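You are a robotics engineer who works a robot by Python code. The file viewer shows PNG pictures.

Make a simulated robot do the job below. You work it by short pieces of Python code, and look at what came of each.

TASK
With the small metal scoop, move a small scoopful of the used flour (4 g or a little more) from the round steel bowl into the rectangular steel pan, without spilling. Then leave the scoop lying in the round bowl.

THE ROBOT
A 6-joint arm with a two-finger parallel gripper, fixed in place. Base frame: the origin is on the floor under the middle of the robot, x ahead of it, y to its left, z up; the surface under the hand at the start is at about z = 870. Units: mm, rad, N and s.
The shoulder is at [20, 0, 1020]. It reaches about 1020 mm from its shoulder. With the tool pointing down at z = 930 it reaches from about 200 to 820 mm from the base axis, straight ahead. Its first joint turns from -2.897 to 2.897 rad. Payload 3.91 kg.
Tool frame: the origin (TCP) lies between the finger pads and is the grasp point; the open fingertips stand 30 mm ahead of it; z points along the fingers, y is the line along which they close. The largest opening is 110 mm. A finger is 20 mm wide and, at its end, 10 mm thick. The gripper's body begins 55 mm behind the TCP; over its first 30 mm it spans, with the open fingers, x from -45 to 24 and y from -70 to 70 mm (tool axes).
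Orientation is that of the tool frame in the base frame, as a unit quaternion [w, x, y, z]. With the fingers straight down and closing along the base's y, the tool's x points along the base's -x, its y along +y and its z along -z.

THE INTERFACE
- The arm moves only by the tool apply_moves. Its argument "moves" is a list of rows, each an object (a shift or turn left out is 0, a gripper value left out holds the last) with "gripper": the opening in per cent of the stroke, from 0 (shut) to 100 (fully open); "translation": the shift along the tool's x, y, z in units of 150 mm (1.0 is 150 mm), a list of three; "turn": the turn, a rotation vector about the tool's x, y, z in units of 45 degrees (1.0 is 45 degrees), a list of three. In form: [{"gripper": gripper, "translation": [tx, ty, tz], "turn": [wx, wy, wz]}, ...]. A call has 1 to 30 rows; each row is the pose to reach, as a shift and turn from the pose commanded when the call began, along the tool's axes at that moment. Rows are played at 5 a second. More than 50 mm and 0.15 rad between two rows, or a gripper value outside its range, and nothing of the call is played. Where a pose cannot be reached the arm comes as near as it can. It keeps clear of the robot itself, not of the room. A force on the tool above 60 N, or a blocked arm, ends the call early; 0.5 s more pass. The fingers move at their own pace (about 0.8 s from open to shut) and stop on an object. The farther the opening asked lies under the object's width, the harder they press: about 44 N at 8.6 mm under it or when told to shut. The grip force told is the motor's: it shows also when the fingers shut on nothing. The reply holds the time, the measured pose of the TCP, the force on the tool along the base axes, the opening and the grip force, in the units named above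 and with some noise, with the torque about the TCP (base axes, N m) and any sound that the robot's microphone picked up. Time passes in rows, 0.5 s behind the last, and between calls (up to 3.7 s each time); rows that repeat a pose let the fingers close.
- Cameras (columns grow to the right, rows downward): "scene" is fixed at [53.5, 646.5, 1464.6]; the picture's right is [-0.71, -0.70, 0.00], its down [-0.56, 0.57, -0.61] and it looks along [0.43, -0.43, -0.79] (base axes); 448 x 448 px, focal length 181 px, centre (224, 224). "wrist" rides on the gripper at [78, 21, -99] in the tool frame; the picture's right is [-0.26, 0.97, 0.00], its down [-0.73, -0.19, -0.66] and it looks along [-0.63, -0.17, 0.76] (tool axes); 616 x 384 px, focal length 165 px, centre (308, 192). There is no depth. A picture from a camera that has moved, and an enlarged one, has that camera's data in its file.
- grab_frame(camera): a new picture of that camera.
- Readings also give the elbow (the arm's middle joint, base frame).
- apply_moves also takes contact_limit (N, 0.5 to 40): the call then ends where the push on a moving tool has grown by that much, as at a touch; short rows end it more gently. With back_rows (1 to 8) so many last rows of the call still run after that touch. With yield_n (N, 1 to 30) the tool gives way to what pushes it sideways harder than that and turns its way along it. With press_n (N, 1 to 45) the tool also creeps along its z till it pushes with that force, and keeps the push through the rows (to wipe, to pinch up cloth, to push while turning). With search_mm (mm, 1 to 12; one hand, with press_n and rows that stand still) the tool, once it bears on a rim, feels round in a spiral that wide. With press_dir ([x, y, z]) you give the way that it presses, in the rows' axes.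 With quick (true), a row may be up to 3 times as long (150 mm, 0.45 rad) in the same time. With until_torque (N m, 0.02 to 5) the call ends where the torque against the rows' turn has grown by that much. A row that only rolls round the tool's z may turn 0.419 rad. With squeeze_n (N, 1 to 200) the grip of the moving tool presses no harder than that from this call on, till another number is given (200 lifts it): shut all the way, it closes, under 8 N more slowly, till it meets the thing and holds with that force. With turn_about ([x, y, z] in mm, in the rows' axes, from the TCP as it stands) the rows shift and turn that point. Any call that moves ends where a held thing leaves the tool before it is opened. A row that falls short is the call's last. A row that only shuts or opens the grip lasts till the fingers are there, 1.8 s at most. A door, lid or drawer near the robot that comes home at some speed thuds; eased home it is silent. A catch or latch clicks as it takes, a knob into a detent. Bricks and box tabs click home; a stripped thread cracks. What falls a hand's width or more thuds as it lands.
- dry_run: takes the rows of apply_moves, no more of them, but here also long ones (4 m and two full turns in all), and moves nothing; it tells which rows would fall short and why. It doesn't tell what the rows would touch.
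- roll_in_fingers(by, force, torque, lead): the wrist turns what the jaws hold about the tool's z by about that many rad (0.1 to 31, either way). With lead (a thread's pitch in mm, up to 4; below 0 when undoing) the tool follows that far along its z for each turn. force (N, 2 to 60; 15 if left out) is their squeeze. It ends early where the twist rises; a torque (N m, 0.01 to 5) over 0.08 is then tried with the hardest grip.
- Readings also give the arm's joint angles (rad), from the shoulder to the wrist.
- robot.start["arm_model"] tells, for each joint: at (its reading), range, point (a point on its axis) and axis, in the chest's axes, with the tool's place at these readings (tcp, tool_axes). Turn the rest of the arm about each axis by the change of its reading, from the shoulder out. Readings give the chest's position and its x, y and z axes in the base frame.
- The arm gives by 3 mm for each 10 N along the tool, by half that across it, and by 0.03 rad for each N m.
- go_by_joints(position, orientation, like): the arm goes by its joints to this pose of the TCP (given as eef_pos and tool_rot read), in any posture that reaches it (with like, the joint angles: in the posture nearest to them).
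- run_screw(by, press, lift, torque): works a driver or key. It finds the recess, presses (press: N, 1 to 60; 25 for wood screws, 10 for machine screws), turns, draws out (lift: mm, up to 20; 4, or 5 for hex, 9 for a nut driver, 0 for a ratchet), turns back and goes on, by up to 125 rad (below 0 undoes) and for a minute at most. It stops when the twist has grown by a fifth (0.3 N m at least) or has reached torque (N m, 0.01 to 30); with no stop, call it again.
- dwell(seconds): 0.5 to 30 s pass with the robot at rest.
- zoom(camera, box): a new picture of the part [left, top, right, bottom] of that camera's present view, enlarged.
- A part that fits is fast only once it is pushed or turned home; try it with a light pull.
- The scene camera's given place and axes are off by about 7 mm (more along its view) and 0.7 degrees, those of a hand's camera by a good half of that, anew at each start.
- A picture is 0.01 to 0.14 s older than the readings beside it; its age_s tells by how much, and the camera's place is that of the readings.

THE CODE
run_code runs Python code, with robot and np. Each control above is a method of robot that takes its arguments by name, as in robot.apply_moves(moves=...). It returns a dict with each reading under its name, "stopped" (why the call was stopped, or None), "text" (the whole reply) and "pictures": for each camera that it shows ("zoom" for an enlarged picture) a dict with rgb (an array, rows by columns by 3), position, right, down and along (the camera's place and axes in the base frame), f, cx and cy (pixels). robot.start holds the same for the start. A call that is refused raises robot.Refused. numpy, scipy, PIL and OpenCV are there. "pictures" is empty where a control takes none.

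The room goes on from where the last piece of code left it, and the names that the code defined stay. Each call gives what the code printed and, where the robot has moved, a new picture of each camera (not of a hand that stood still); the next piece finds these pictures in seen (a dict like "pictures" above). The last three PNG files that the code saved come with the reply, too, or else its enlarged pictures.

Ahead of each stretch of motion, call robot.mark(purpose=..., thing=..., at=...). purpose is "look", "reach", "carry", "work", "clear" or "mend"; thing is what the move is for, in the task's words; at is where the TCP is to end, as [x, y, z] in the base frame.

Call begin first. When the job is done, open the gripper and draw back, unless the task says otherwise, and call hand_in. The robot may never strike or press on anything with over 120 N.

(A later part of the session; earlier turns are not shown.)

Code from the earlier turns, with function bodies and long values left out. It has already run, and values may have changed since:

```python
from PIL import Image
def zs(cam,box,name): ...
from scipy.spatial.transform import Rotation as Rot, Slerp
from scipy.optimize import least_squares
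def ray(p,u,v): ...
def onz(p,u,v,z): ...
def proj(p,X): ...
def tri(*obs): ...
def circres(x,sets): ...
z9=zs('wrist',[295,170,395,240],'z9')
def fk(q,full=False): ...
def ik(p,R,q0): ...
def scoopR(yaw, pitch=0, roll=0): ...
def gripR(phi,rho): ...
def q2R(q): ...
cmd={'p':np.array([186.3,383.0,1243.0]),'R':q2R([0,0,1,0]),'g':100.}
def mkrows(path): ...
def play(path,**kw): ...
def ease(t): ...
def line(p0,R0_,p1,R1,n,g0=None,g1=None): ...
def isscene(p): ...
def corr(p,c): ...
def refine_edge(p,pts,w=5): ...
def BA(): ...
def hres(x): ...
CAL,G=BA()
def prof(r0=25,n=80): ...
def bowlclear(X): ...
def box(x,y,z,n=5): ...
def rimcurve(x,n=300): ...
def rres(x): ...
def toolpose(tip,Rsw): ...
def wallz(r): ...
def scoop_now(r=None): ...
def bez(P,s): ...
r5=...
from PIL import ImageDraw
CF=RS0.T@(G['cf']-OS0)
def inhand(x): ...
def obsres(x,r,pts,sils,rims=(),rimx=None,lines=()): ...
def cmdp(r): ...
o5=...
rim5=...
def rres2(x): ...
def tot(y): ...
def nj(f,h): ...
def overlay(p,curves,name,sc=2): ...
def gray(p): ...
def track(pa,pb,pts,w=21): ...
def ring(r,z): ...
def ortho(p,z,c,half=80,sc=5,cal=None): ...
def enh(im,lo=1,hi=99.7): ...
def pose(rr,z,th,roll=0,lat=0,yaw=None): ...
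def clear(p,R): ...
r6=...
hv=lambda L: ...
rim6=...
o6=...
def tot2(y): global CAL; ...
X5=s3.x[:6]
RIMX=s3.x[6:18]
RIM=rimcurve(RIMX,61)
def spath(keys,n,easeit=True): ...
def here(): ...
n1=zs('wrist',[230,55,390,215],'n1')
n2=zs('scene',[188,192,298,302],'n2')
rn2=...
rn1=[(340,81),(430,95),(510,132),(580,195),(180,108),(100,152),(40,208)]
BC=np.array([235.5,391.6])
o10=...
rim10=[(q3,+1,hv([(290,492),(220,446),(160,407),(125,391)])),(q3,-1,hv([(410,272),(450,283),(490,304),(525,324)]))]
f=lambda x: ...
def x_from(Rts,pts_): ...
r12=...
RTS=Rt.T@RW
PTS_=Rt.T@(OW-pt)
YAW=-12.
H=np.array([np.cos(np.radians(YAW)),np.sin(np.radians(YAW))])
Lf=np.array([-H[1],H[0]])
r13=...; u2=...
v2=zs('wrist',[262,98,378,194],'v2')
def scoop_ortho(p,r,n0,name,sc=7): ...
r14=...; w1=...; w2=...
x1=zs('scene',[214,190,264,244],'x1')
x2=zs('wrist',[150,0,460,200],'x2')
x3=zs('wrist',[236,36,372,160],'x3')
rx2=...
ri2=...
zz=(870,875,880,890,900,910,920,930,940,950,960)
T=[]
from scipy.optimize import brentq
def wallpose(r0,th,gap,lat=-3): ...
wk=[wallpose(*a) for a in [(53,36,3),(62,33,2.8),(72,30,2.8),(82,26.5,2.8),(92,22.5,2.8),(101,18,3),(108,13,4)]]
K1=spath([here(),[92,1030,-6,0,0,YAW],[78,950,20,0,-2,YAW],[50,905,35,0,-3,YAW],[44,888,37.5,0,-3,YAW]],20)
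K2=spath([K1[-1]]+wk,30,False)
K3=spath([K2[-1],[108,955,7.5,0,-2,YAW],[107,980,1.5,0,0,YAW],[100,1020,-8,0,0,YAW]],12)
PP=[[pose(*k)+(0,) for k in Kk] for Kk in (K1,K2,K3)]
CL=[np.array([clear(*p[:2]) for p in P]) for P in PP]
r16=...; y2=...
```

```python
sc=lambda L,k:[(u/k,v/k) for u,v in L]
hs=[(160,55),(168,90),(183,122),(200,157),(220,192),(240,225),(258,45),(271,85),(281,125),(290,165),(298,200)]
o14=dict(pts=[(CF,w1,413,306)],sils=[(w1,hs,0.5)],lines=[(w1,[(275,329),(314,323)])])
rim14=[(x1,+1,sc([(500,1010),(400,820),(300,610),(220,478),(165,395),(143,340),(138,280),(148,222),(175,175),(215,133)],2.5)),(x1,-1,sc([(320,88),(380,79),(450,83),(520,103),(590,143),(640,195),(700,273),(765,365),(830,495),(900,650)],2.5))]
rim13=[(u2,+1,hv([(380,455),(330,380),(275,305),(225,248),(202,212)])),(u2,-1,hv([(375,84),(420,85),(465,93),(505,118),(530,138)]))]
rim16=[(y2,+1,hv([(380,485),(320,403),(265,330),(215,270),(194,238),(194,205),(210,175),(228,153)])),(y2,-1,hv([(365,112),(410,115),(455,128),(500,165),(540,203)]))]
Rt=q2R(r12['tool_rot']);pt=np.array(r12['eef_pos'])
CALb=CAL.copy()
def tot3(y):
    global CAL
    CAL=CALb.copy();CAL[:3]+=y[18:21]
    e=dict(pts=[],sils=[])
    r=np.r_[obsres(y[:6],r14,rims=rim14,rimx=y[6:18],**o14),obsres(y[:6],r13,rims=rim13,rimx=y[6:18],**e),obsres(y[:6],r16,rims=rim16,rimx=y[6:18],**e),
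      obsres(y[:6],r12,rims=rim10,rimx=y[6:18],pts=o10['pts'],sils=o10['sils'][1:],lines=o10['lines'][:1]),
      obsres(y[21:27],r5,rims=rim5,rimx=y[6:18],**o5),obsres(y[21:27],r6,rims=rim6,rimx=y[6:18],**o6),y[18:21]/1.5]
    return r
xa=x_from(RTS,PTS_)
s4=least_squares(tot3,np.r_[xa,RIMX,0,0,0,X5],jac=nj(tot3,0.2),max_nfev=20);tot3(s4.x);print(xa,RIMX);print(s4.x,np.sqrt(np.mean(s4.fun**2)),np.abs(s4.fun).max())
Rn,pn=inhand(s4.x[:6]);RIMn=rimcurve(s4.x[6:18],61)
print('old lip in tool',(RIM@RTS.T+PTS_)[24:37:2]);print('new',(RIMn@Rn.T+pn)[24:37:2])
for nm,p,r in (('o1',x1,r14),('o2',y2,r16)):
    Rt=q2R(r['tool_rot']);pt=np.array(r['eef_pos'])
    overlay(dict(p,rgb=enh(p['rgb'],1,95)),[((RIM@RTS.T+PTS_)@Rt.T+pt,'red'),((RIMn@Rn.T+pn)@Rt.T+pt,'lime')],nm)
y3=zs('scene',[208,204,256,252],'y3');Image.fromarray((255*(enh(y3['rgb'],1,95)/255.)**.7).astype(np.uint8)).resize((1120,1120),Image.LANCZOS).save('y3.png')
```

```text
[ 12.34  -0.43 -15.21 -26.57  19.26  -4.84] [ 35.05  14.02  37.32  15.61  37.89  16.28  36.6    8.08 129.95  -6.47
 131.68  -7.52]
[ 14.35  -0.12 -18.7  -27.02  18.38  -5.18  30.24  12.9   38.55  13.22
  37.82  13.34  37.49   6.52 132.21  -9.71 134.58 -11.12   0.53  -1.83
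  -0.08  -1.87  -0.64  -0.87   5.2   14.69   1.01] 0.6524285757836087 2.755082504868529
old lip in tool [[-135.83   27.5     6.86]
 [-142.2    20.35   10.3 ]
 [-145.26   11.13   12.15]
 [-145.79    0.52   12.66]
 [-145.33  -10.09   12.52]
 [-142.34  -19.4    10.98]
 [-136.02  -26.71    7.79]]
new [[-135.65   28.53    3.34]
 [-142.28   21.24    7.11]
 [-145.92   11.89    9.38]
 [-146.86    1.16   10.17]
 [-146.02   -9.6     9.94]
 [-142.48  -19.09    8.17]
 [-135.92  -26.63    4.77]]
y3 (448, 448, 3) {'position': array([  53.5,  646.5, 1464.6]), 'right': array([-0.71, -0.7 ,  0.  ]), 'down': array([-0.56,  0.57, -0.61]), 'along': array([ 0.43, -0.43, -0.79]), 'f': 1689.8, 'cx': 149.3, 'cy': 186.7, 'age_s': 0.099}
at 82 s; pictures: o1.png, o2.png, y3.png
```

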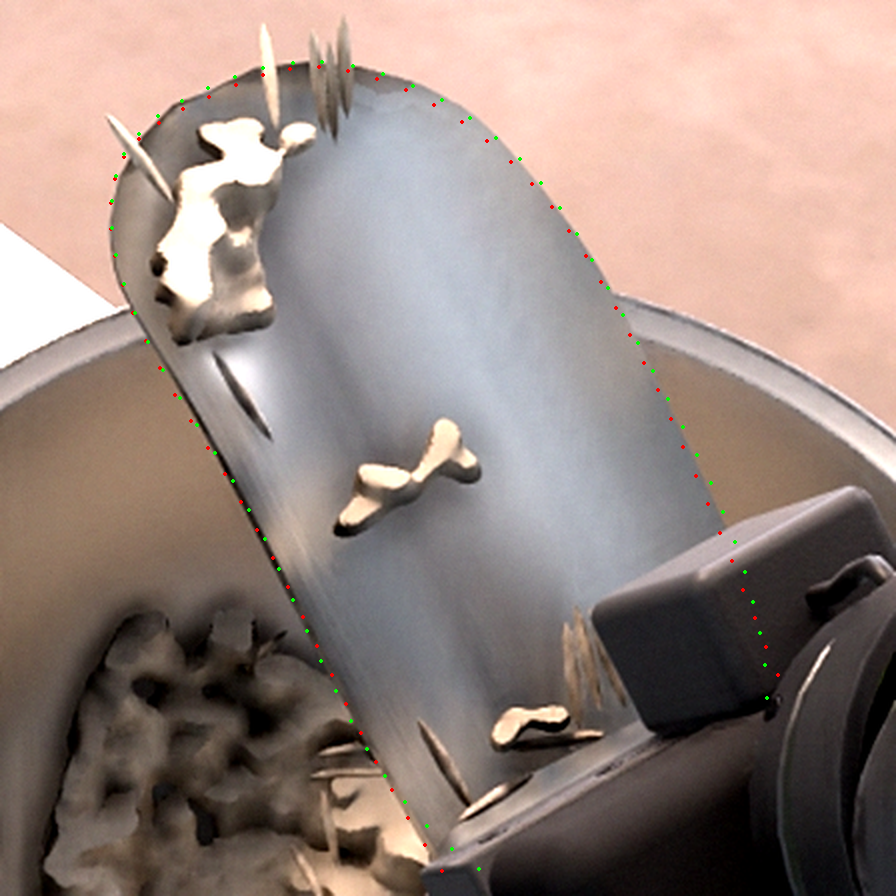

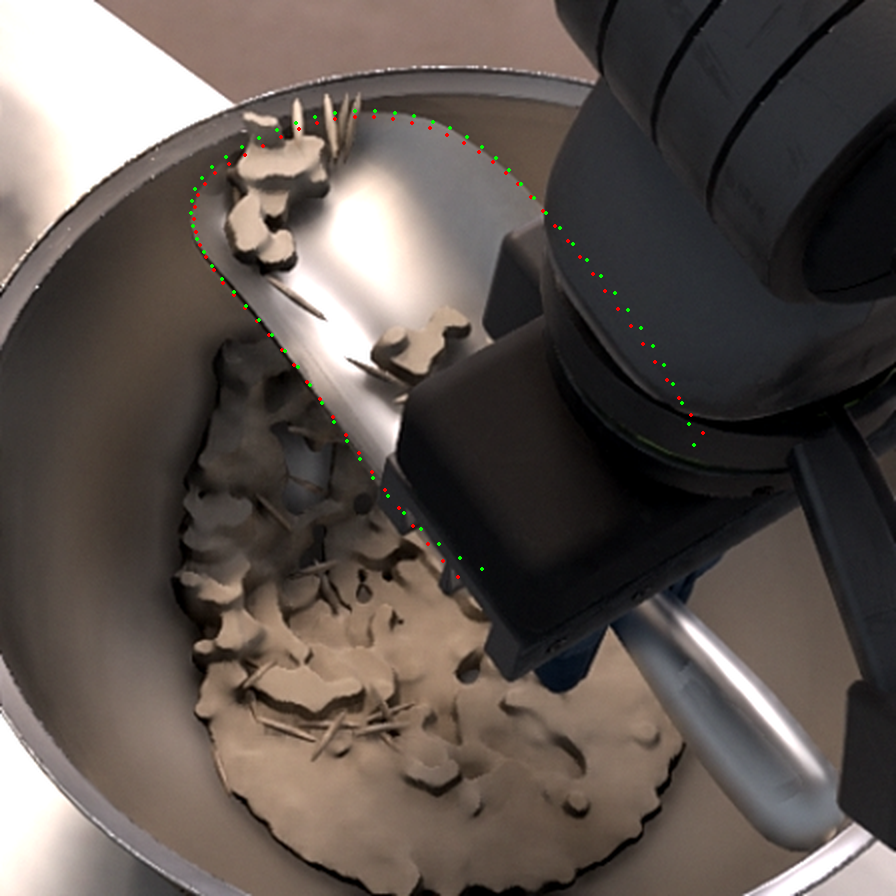

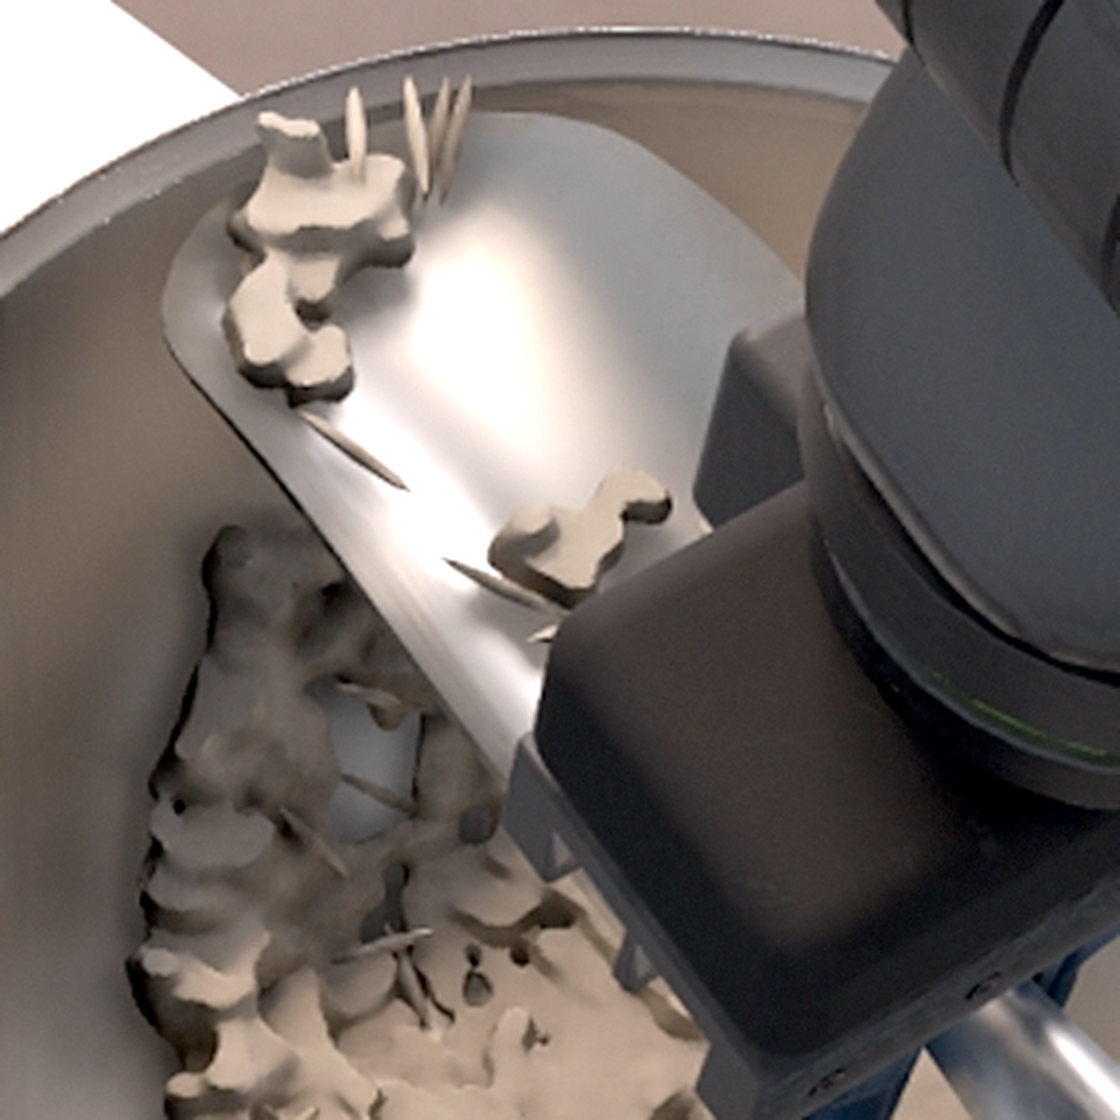

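```python
RTS,PTS_=Rn,pn;RIMX=s4.x[6:18];RIM=RIMn;TIP=np.array([RIMX[10],0,RIMX[11]-0.5])
y4=zs('wrist',[255,92,375,200],'y4');y5=zs('scene',[208,220,262,274],'y5')
ims=[]
for p in (y4,y5):
    im=Image.fromarray((255*(enh(ortho(p,886,BC,110,3,CAL),1,97)/255.)**.75).astype(np.uint8));dr=ImageDraw.Draw(im)
    for x in range(-100,101,20):
        for y in range(-100,101,20): dr.ellipse([(x+110)*3-1,(110-y)*3-1,(x+110)*3+1,(110-y)*3+1],fill='red' if x==0 or y==0 else 'cyan')
    ims.append(np.array(im))
Image.fromarray(np.hstack(ims)).save('o1.png')
for nm,obs in {'bermtop':[(w2,328/2,722/2),(x3,757/2,360/2),(v2,765/2,470/2)],'lump':[(w2,438/2,795/2),(x3,655/2,222/2),(v2,650/2,305/2)],'lump2':[(w2,243/2,630/2),(x3,803/2,510/2),(v2,835/2,660/2)]}.items():
    X,e=tri(*[(corr(p,CAL),u,v) for p,u,v in obs]);print(nm,X-np.r_[BC,0],e)
```

```text
y4 (384, 616, 3) {'position': array([ 106.6,  443.3, 1102.5]), 'right': array([0.46, 0.89, 0.02]), 'down': array([ 0.58, -0.32,  0.75]), 'along': array([ 0.67, -0.33, -0.66]), 'f': 585.7, 'cx': 283.1, 'cy': 355.6, 'age_s': 0.041}
y5 (448, 448, 3) {'position': array([  53.5,  646.5, 1464.6]), 'right': array([-0.71, -0.7 ,  0.  ]), 'down': array([-0.56,  0.57, -0.61]), 'along': array([ 0.43, -0.43, -0.79]), 'f': 1502.0, 'cx': 132.7, 'cy': 33.2, 'age_s': 0.099}
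bermtop [ 27.03  30.68 886.05] [0.5, 0.4, 0.9]
lump [-14.73  24.63 886.84] [0.4, 0.9, 0.5]
lump2 [ 66.78  28.91 897.46] [1.3, 1.5, 0.7]
at 82 s; pictures: y4.png, y5.png, o1.png
```

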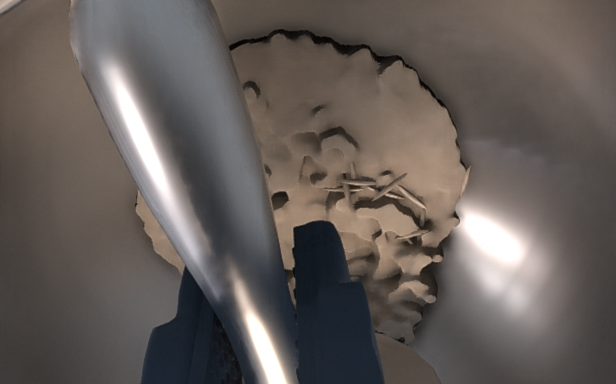

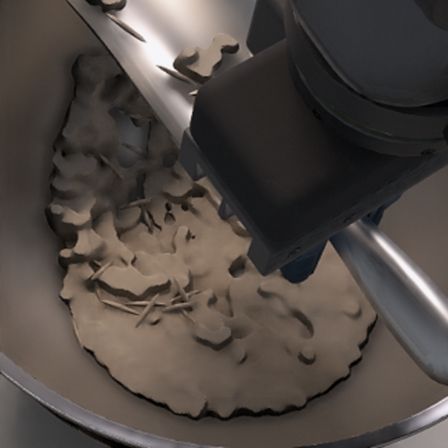

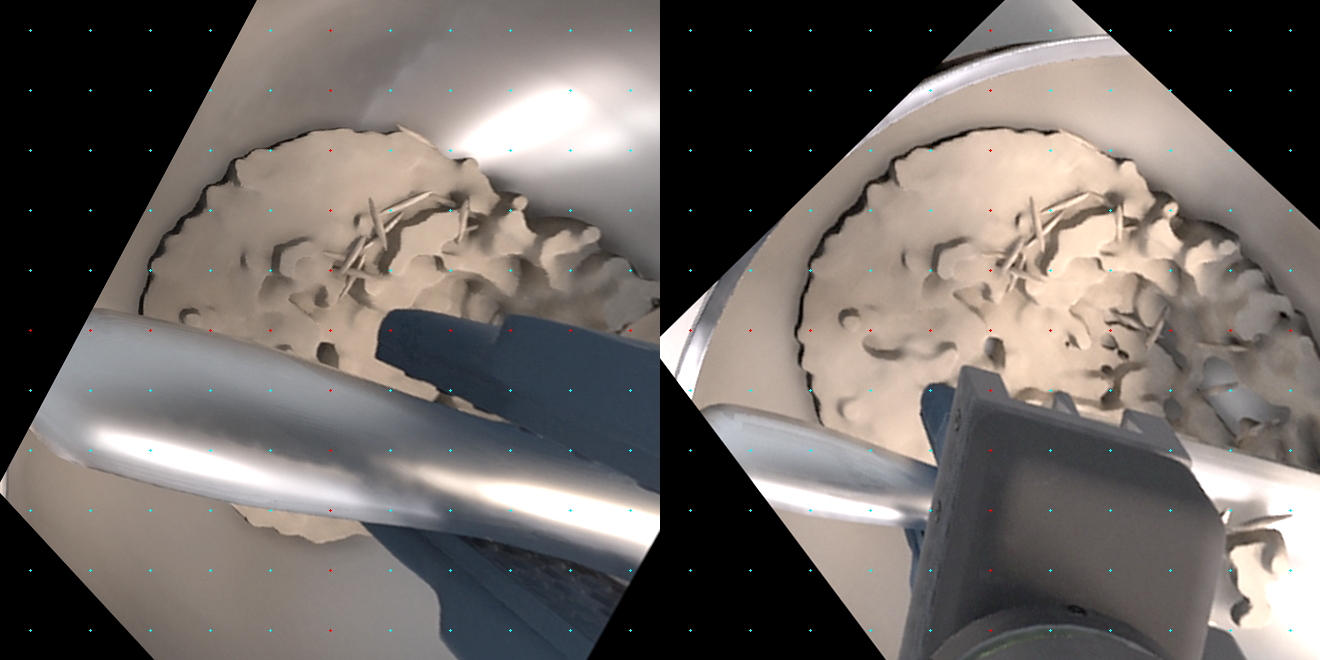

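```python
YAW=22.;H=np.array([np.cos(np.radians(YAW)),np.sin(np.radians(YAW))]);Lf=np.array([-H[1],H[0]])
h0=here();print(np.array(h0))
wk=[wallpose(*a,lat=0) for a in [(20,42,2.0),(35,39.5,1.6),(50,36,1.0),(62,32.5,0.8),(72,29.5,1.2),(82,26,1.5),(91,22,2.2)]]
print(np.array(wk))
K1=spath([h0,[85,985,6,0,-35,2],[58,930,26,0,-6,17],[22,897,40,0,0,YAW],[12,884,43,0,0,YAW]],18)
K2=spath([K1[-1]]+wk,30,False)
K3=spath([K2[-1],[100,925,15,0,0,YAW],[106,955,7.5,0,0,YAW],[106,980,1.5,0,0,YAW],[98,1022,-9,0,0,YAW]],14)
PP=[[pose(*k)+(0,) for k in Kk] for Kk in (K1,K2,K3)];CL=[np.array([clear(*p[:2]) for p in P]) for P in PP]
for c in CL: print(c.min(0))
d=robot.dry_run(moves=mkrows(PP[0][1::2]+PP[1][2::3]+PP[2][1::2]));print(d['text'])
if min(c[:,:3].min() for c in CL)>4 and 'every row is in reach' in d['text']:
    robot.mark(purpose='work',thing='used flour',at=[float(x) for x in PP[2][-1][0]])
    r17=play(PP[0])
    if r17['stopped'] is None:
        r18=play(PP[1],contact_limit=3.5)
        aa0=zs('scene',[198,212,268,282],'aa0')
        if r18['stopped'] is None: r18=play(PP[2])
    aa1=zs('wrist',[230,75,390,235],'aa1')
    aa2=zs('scene',[192,205,262,275],'aa2');Image.fromarray(enh(aa2['rgb'],1,93)).resize((896,896),Image.LANCZOS).save('aa2.png')
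```

```text
[  83.88 1022.8    -8.89    0.5   -55.75  -11.94]
[[ 19.97 872.75  42.     0.     0.    22.  ]
 [ 34.95 872.62  39.5    0.     0.    22.  ]
 [ 49.8  875.67  36.     0.     0.    22.  ]
 [ 61.81 879.88  32.5    0.     0.    22.  ]
 [ 71.53 885.56  29.5    0.     0.    22.  ]
 [ 81.09 893.97  26.     0.     0.    22.  ]
 [ 89.41 904.14  22.     0.     0.    22.  ]]
[ 3.9   9.59 24.44 13.31]
[ 4.55 10.09 11.71  0.81]
[47.47  6.56 20.48  2.54]
every row is in reach
at 82 s; pictures: scene, wrist
```

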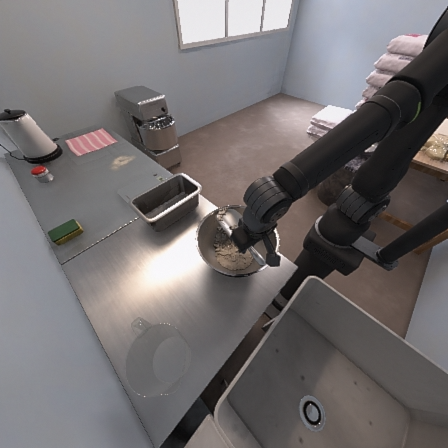

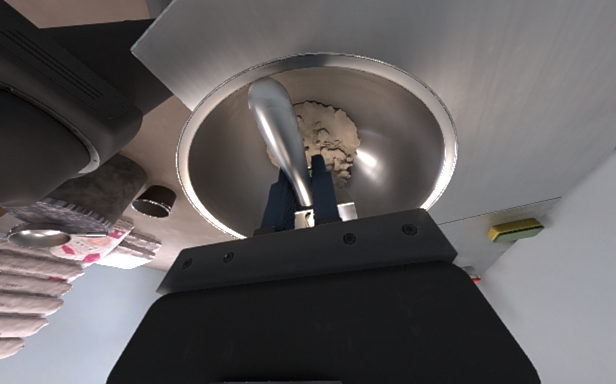

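```python
wk=[wallpose(*a,lat=0) for a in [(22,44,2.2),(35,40.5,1.8),(50,36.3,1.0),(62,32.5,0.8),(72,29.5,1.2),(82,26,1.5),(91,22,2.2)]]
K1=spath([h0,[85,985,6,0,-35,2],[58,930,27,0,-6,17],[24,896,42,0,0,YAW],[14,883,45.5,0,0,YAW]],18)
K2=spath([K1[-1]]+wk,30,False)
K3=spath([K2[-1],[100,925,15,0,0,YAW],[106,955,7.5,0,0,YAW],[106,980,1.5,0,0,YAW],[98,1022,-9,0,0,YAW]],14)
PP=[[pose(*k)+(0,) for k in Kk] for Kk in (K1,K2,K3)];CL=[np.array([clear(*p[:2]) for p in P]) for P in PP]
for c in CL: print(c.min(0))
if min(c[:,:3].min() for c in CL)>4:
    robot.mark(purpose='work',thing='used flour',at=[float(x) for x in PP[2][-1][0]])
    r17=play(PP[0])
    if r17['stopped'] is None:
        r18=play(PP[1],contact_limit=3.5)
        aa0=zs('scene',[198,212,268,282],'aa0')
        if r18['stopped'] is None: r18=play(PP[2])
    aa1=zs('wrist',[230,75,390,235],'aa1')
    aa2=zs('scene',[192,205,262,275],'aa2');Image.fromarray(enh(aa2['rgb'],1,93)).resize((896,896),Image.LANCZOS).save('aa2.png')
```

```text
[10.49  9.52 24.32 12.28]
[11.26 10.29 12.19  0.78]
[47.47  6.56 20.48  2.54]
clock: 85.6
eef_pos: [161.7, 361.2, 997.6]
tool_rot: [-0.387, -0.178, 0.901, -0.088]
wrist_force: [-0.5, 0.7, -1.5]
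torque: [-0.02, 0.02, -0.02]
grip_width: 16.3
grasp_force: 44.1
joint angles: [-0.99, 0.555, 0.0, 1.628, 0.403, 1.681, 0.489]
elbow: [125.3, 164.5, 1391.7]
joints allow a turn about the tool's z of: [2.443, -3.491]
chest position: [-0.3, 0.4, 1019.7]
chest axes: [[1.0, 0.0, 0.0], [0.0, 1.0, 0.0], [0.0, 0.0, 1.0]]
err [-0.77 -0.7   0.28] [ 0.05 -0.02 -0.03]
clock: 92.5
eef_pos: [197.3, 375.3, 972.2]
tool_rot: [-0.195, -0.186, 0.962, -0.053]
wrist_force: [-0.6, 0.6, -1.4]
torque: [-0.03, 0.02, -0.03]
grip_width: 16.3
grasp_force: 44.2
joint angles: [-1.025, 0.473, 0.0, 1.688, 0.222, 1.337, 0.552]
elbow: [107.3, 141.5, 1409.0]
joints allow a turn about the tool's z of: [2.443, -3.491]
chest position: [-0.3, 0.4, 1019.7]
chest axes: [[1.0, 0.0, 0.0], [0.0, 1.0, 0.0], [0.0, 0.0, 1.0]]
err [ 0.04 -0.66  0.24] [-0.18 -0.09 -0.1 ]
aa0 (448, 448, 3) {'position': array([  53.5,  646.5, 1464.6]), 'right': array([-0.71, -0.7 ,  0.  ]), 'down': array([-0.56,  0.57, -0.61]), 'along': array([ 0.43, -0.43, -0.79]), 'f': 1158.7, 'cx': 166.4, 'cy': 76.8, 'age_s': 0.081}
clock: 96.2
eef_pos: [190.1, 374.1, 1013.1]
tool_rot: [0.069, -0.187, 0.98, -0.001]
wrist_force: [0.5, 0.3, -1.3]
torque: [-0.03, 0.07, -0.04]
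grip_width: 16.3
grasp_force: 44.4
joint angles: [-1.204, 0.213, 0.0, 1.866, -0.141, 0.995, 0.901]
elbow: [42.2, 56.2, 1435.2]
joints allow a turn about the tool's z of: [2.094, -3.84]
chest position: [-0.3, 0.4, 1019.7]
chest axes: [[1.0, 0.0, 0.0], [0.0, 1.0, 0.0], [0.0, 0.0, 1.0]]
err [-0.05  1.02  0.3 ] [-0.14 -0.06 -0.02]
aa1 (384, 616, 3) {'position': array([  96.6,  362. , 1101.1]), 'right': array([-0.12,  0.99,  0.01]), 'down': array([0.65, 0.07, 0.75]), 'along': array([ 0.75,  0.09, -0.66]), 'f': 395.3, 'cx': 303.2, 'cy': 280.8, 'age_s': 0.036}
aa2 (448, 448, 3) {'position': array([  53.5,  646.5, 1464.6]), 'right': array([-0.71, -0.7 ,  0.  ]), 'down': array([-0.56,  0.57, -0.61]), 'along': array([ 0.43, -0.43, -0.79]), 'f': 1158.7, 'cx': 204.8, 'cy': 121.6, 'age_s': 0.095}
at 96 s; pictures: scene, wrist, aa0.png, aa1.png, aa2.png
```

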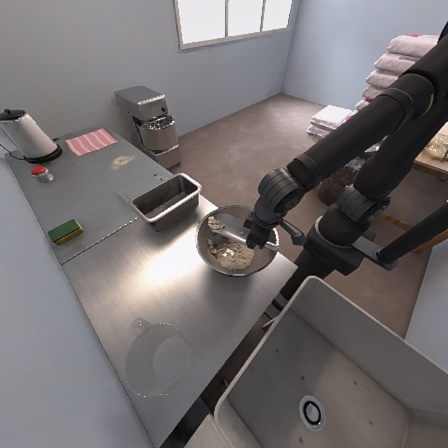

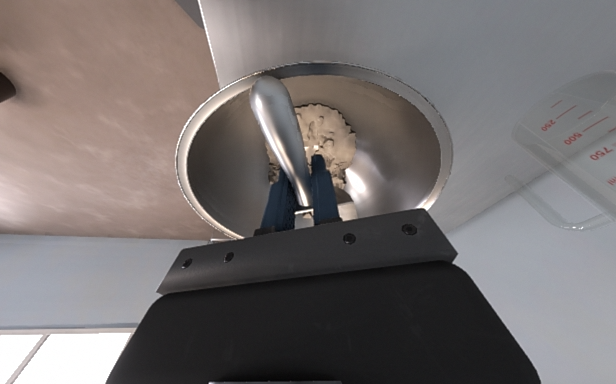

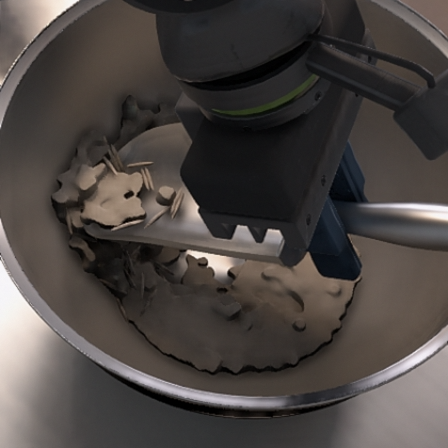

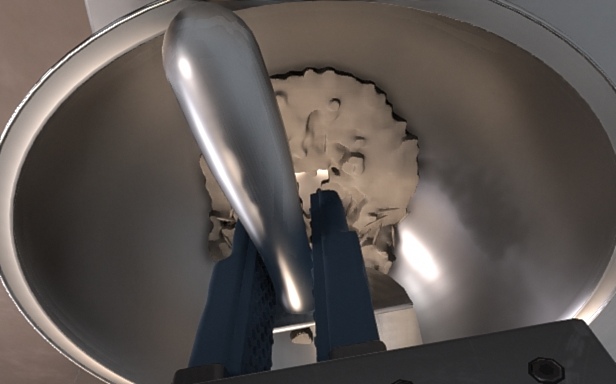

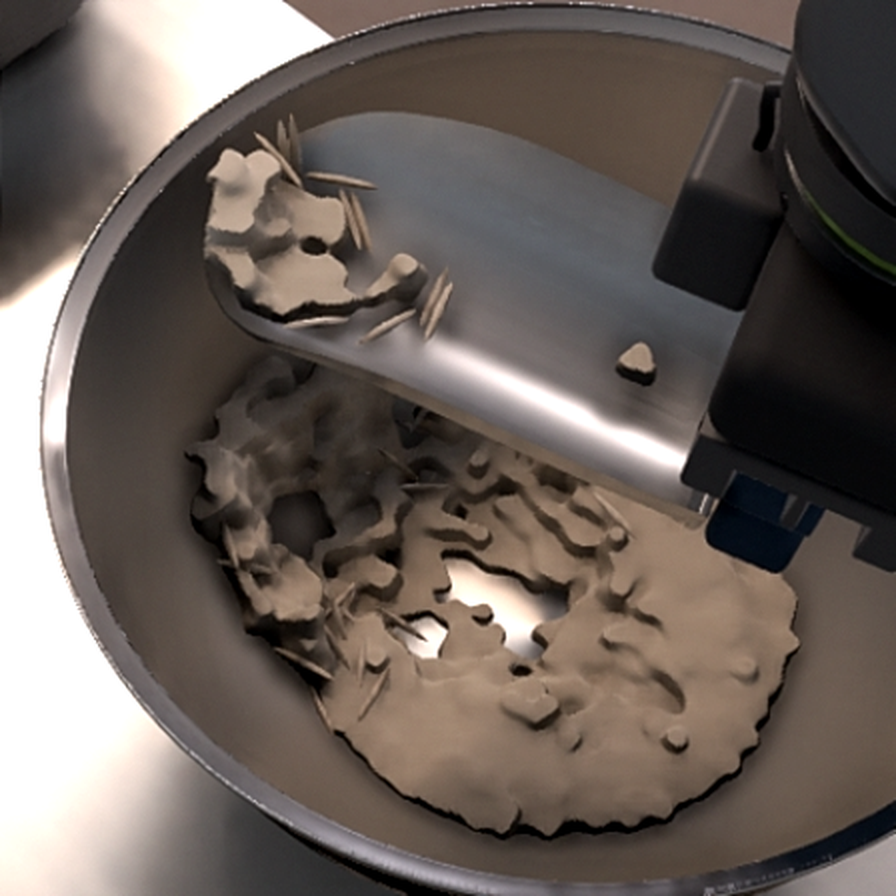

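```python
ab1=zs('scene',[203,209,231,237],'ab1');Image.fromarray(enh(ab1['rgb'],1,97)).resize((896,896),Image.LANCZOS).save('ab1.png')
scoop_ortho(aa2,r18,-9,'o1')
ra=hv([(41,430),(60,310),(130,185),(250,80),(380,24),(540,3),(700,20),(80,605),(180,745),(330,850)])
print(least_squares(lambda x:circres([x[0],x[1],994,129.5],[(corr(aa2,CAL),ra)]),[236,391]).x,least_squares(lambda x:circres([x[0],x[1],994,129.5],[(corr(n2,CAL),rn2)]),[236,391]).x)
ab2=zs('scene',[120,160,260,300],'ab2');Image.fromarray(ab2['rgb']).resize((896,896),Image.LANCZOS).save('ab2.png')
```

```text
ab1 (448, 448, 3) {'position': array([  53.5,  646.5, 1464.6]), 'right': array([-0.71, -0.7 ,  0.  ]), 'down': array([-0.56,  0.57, -0.61]), 'along': array([ 0.43, -0.43, -0.79]), 'f': 2896.7, 'cx': 336.0, 'cy': 240.0, 'age_s': 0.095}
view dir in scoop frame [ 0.18 -0.54 -0.82]
[242.83 389.36] [235.21 389.98]
ab2 (448, 448, 3) {'position': array([  53.5,  646.5, 1464.6]), 'right': array([-0.71, -0.7 ,  0.  ]), 'down': array([-0.56,  0.57, -0.61]), 'along': array([ 0.43, -0.43, -0.79]), 'f': 579.3, 'cx': 332.8, 'cy': 204.8, 'age_s': 0.095}
at 96 s; pictures: ab1.png, o1.png, ab2.png
```

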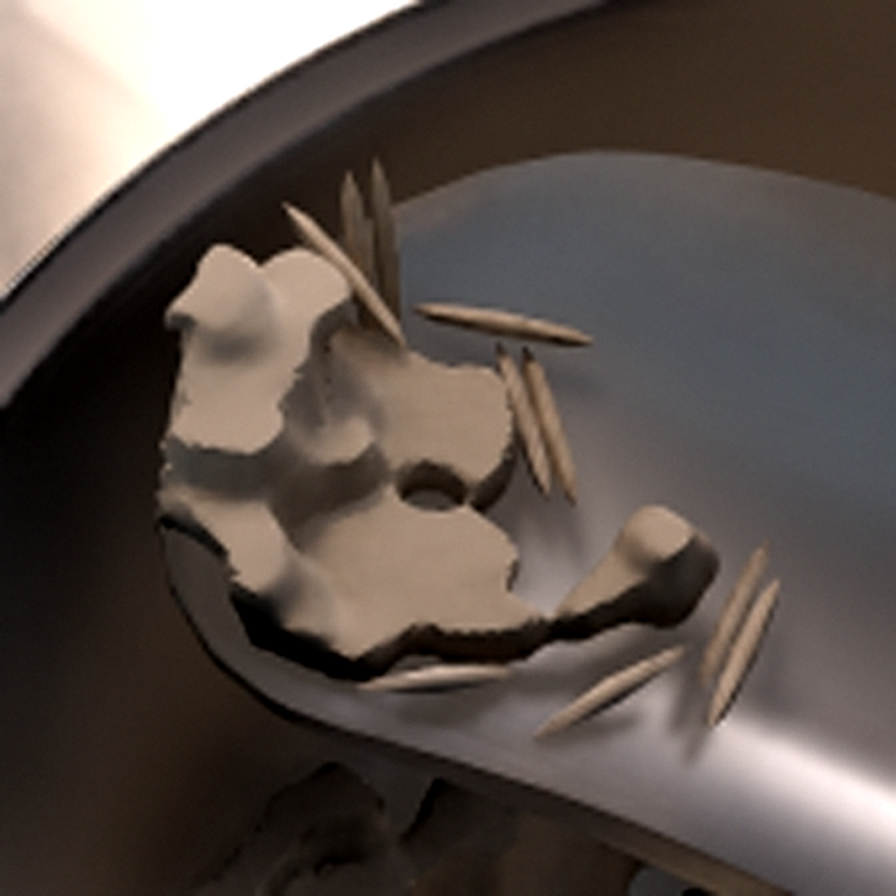

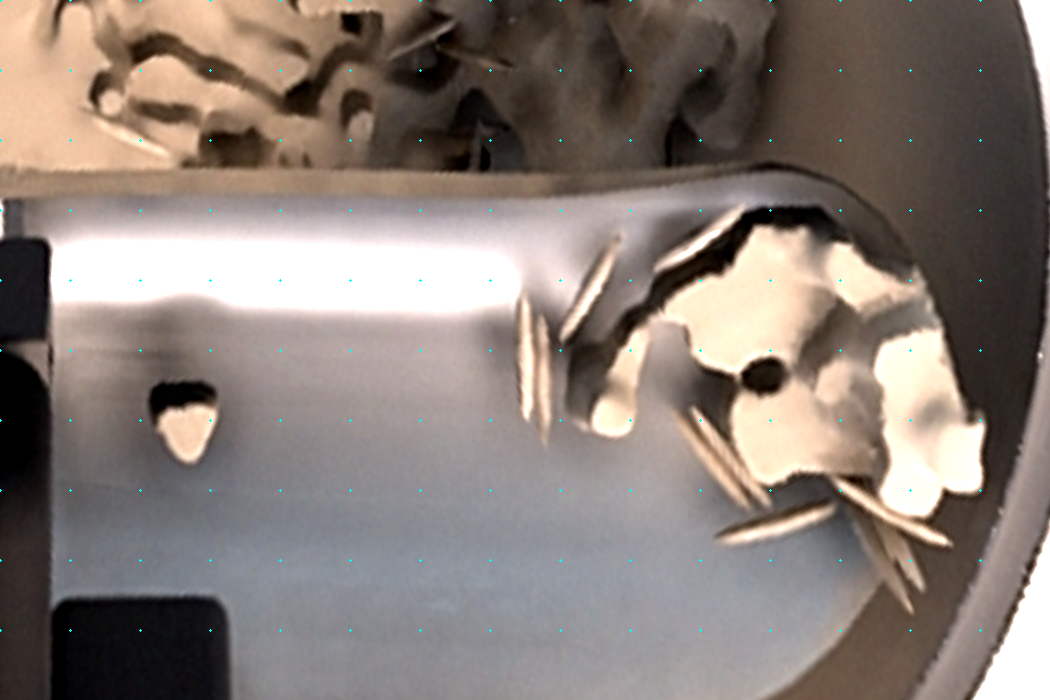

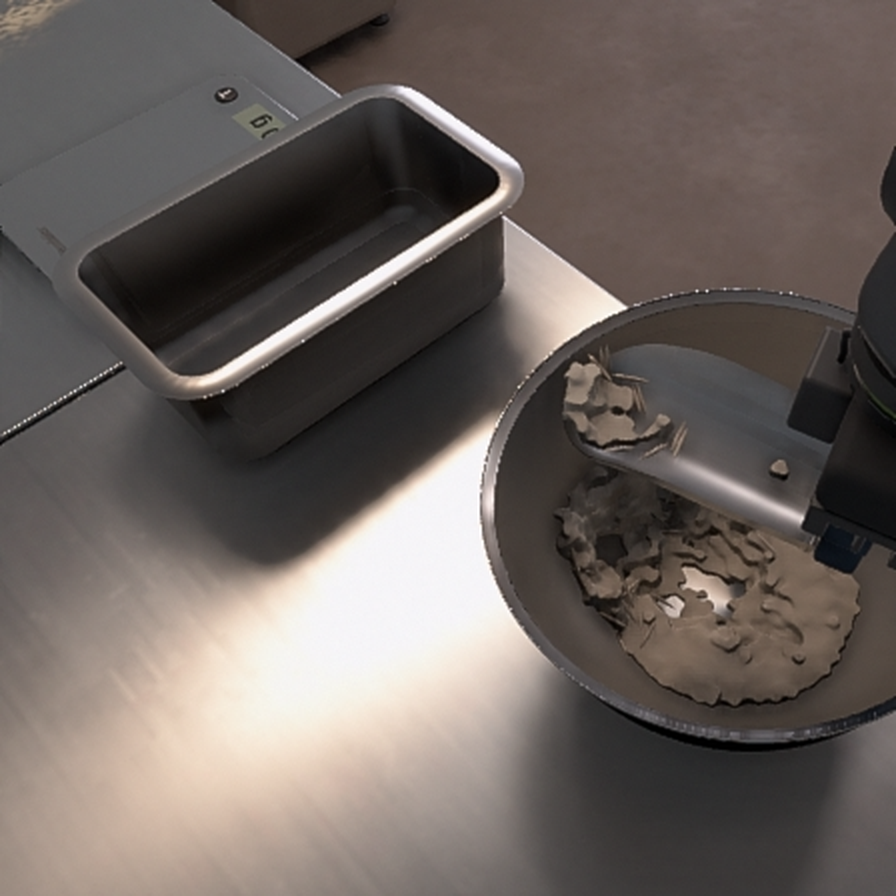

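```python
BC=np.array([243.0,391.0])
for z in (960,967,974): print(z,[onz(corr(ab2,CAL),u/2,v/2,z)[:2] for u,v in [(497,180),(390,97),(80,268),(180,375)]])
print(tri((corr(ab2,CAL),172/2,397/2),(corr(z9,CAL),522,150)),tri((corr(ab2,CAL),522/2,187/2),(corr(z9,CAL),105,232)))
h0=here();print(np.array(h0))
Kp=spath([h0,[82,1075,-25,0,-8,15],[60,1125,-43,0,-16,5]],12)
path=[pose(*k)+(0,) for k in Kp];cl=[clear(*p[:2]) for p in path]
print(np.array(cl)[:,1],np.array(cl).min(0),path[-1][0])
d=robot.dry_run(moves=mkrows(path));print(d['text'])
if np.min(np.array(cl)[2:])>4 and 'every row is in reach' in d['text']:
    robot.mark(purpose='carry',thing='used flour',at=[float(x) for x in path[-1][0]])
    r19=play(path)
    ac1=zs('wrist',[230,75,390,235],'ac1')
    ac2=zs('scene',[195,190,275,270],'ac2');Image.fromarray(enh(ac2['rgb'],1,95)).resize((896,896),Image.LANCZOS).save('ac2.png')
```

```text
960 [array([528.78, 307.35]), array([646.14, 303.33]), array([647.38, 535.89]), array([531.43, 538.73])]
967 [array([522.19, 312.06]), array([637.93, 308.1 ]), array([639.15, 537.43]), array([524.81, 540.23])]
974 [array([515.61, 316.77]), array([629.72, 312.86]), array([630.93, 538.97]), array([518.19, 541.74])]
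(array([520.35, 550.43, 957.29]), [2.2, 2.2]) (array([514.57, 299.04, 959.71]), [1.6, 1.6])
[  91.27 1022.     -9.     -0.      3.37   22.  ]
[ 2.4   2.22  2.25  1.97  1.54 -0.53 -1.28  0.3   0.41  1.21  2.98  4.66] [49.52 -1.28 55.29 46.1 ] [ 188.38  388.29 1035.19]
every row is in reach
at 96 s; pictures: scene, wrist
```

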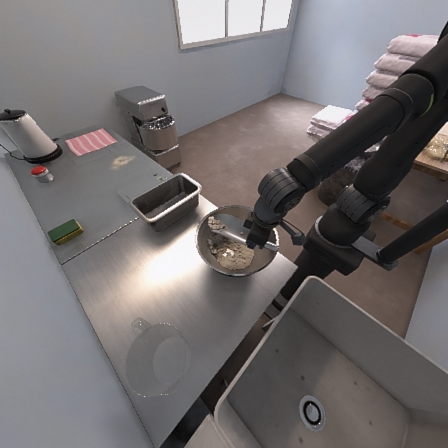

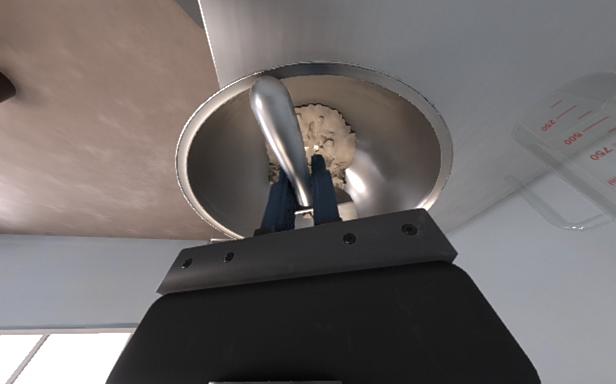

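```python
Kp=spath([h0,[86,1090,-23,0,-8,15],[68,1165,-43,0,-20,3]],14)
path=[pose(*k)+(0,) for k in Kp];cl=[clear(*p[:2]) for p in path]
print(np.array(cl)[:,1],np.array(cl).min(0),path[-1][0])
d=robot.dry_run(moves=mkrows(path));print(d['text'])
if np.min(np.array(cl)[2:])>4 and 'every row is in reach' in d['text']:
    robot.mark(purpose='carry',thing='used flour',at=[float(x) for x in path[-1][0]])
    r19=play(path)
    ac1=zs('wrist',[230,75,390,235],'ac1')
    ac2=zs('scene',[195,175,285,265],'ac2');Image.fromarray(enh(ac2['rgb'],1,95)).resize((896,896),Image.LANCZOS).save('ac2.png')
```

```text
[ 4.67  7.29 10.2  13.24 16.32 19.42 22.58 24.52 26.4  28.39 30.53 32.79
 35.03 36.95] [50.19  4.67 55.45 46.4 ] [ 197.    391.64 1075.19]
every row is in reach
clock: 99.4
eef_pos: [195.2, 391.3, 1075.4]
tool_rot: [0.356, -0.017, 0.934, -0.003]
wrist_force: [0.4, 0.0, -1.6]
torque: [0.0, 0.07, 0.02]
grip_width: 16.3
grasp_force: 44.2
joint angles: [-1.47, 0.192, 0.0, 1.854, -0.808, 1.154, 1.798]
elbow: [26.2, 49.9, 1439.6]
joints allow a turn about the tool's z of: [1.222, -4.712]
chest position: [-0.3, 0.5, 1019.7]
chest axes: [[1.0, 0.0, 0.0], [0.0, 1.0, -0.0002], [0.0, 0.0002, 1.0]]
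err [-1.8  -0.34  0.21] [-0.09  0.03 -0.1 ]
ac1 (384, 616, 3) {'position': array([  72.6,  409.2, 1097.7]), 'right': array([0.16, 0.97, 0.15]), 'down': array([ 0.11, -0.17,  0.98]), 'along': array([ 0.98, -0.14, -0.14]), 'f': 395.3, 'cx': 303.2, 'cy': 280.8, 'age_s': 0.019}
ac2 (448, 448, 3) {'position': array([  53.5,  646.5, 1464.6]), 'right': array([-0.71, -0.7 ,  0.  ]), 'down': array([-0.56,  0.57, -0.61]), 'along': array([ 0.43, -0.43, -0.79]), 'f': 901.2, 'cx': 144.4, 'cy': 243.9, 'age_s': 0.074}
at 101 s; pictures: scene, wrist, ac1.png, ac2.png
```

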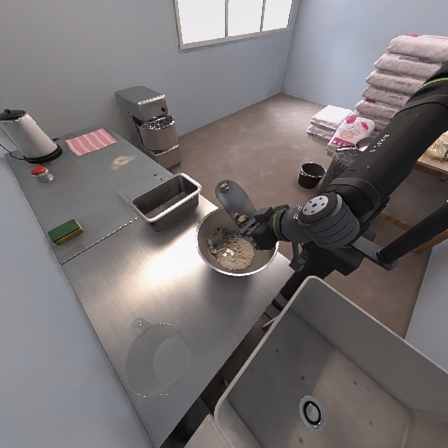

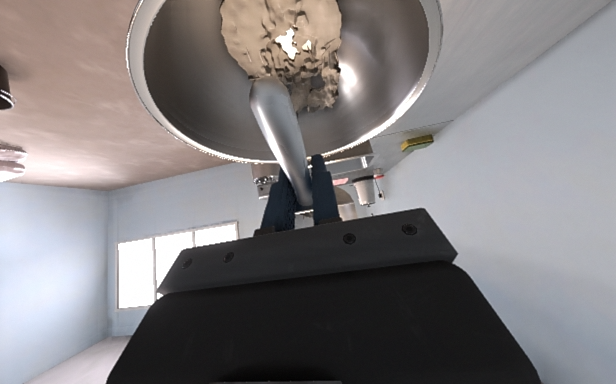

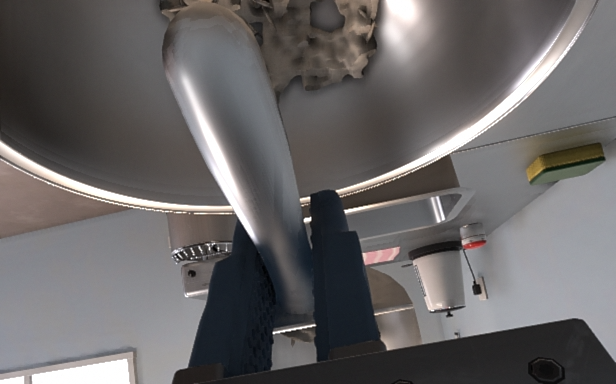

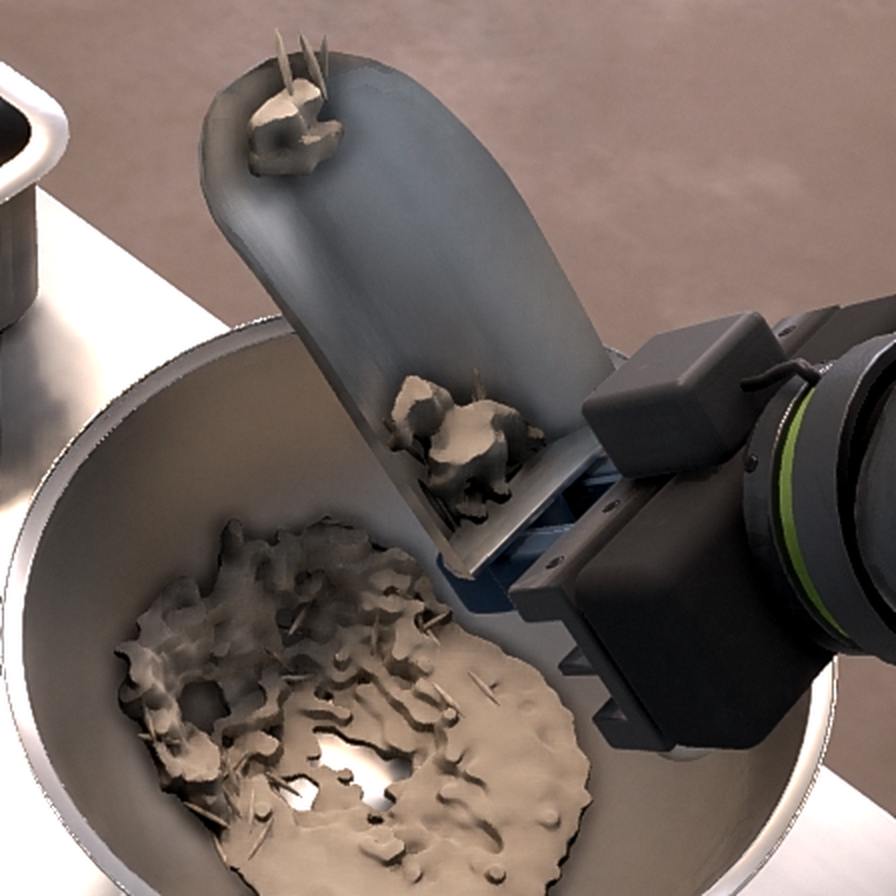

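```python
PC=np.array([586.,421.]);YP=-65.
pW,RWp=toolpose(np.array([590,400,1025.]),scoopR(YP,-10,0))
p0=cmd['p'];e0=Rot.from_matrix(cmd['R']@RTS).as_euler('ZYX',degrees=True);N=22;path=[];cl=[]
q=np.array(r19['joint angles'])
for i in range(1,N+1):
    s=ease(i/N);p=bez([p0,p0+[170,50,15],pW+[-70,-30,35],pW],s);e=e0+(np.array([YP,-10,0])-e0)*s
    R=scoopR(*e)@RTS.T;path.append((p,R,0));cl.append(clear(p,R));q,er=ik(p,R,q)
print(np.min(cl,0),q,pW)
d=robot.dry_run(moves=mkrows(path));print(d['text'])
if np.min(cl)>15 and 'every row is in reach' in d['text']:
    robot.mark(purpose='carry',thing='used flour',at=[float(x) for x in pW])
    r20=play(path)
    robot.mark(purpose='look',thing='used flour',at=[float(x) for x in pW])
    WB=[robot.dwell(seconds=2)['mean force'] for i in range(3)];print(WB)
    ad2=zs('scene',[115,155,215,255],'ad2');Image.fromarray(enh(ad2['rgb'],1,95)).resize((896,896),Image.LANCZOS).save('ad2.png')
```

```text
[43.97 36.29 65.02 88.02] [-0.84  1.07  0.    0.51 -0.13  1.65  1.98] [ 527.8   532.97 1013.24]
every row is in reach
clock: 105.4
eef_pos: [528.1, 531.8, 1013.0]
tool_rot: [0.06, 0.54, 0.838, -0.05]
wrist_force: [-0.1, 0.6, -1.1]
torque: [0.07, 0.02, 0.0]
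grip_width: 16.3
grasp_force: 44.1
joint angles: [-0.848, 1.063, 0.0, 0.52, -0.134, 1.641, 1.988]
elbow: [250.5, 262.4, 1249.2]
joints allow a turn about the tool's z of: [0.873, -4.887]
chest position: [-0.3, 0.4, 1019.7]
chest axes: [[1.0, 0.0, 0.0], [0.0, 1.0, 0.0], [0.0, 0.0, 1.0]]
err [ 0.3  -1.17 -0.24] [ 0.01 -0.37 -0.17]
[[0.05, -0.11, -1.06], [0.13, -0.02, -1.2], [0.03, 0.08, -1.04]]
ad2 (448, 448, 3) {'position': array([  53.5,  646.5, 1464.6]), 'right': array([-0.71, -0.7 ,  0.  ]), 'down': array([-0.56,  0.57, -0.61]), 'along': array([ 0.43, -0.43, -0.79]), 'f': 811.1, 'cx': 488.3, 'cy': 309.1, 'age_s': 0.088}
at 112 s; pictures: scene, wrist, ad2.png
```

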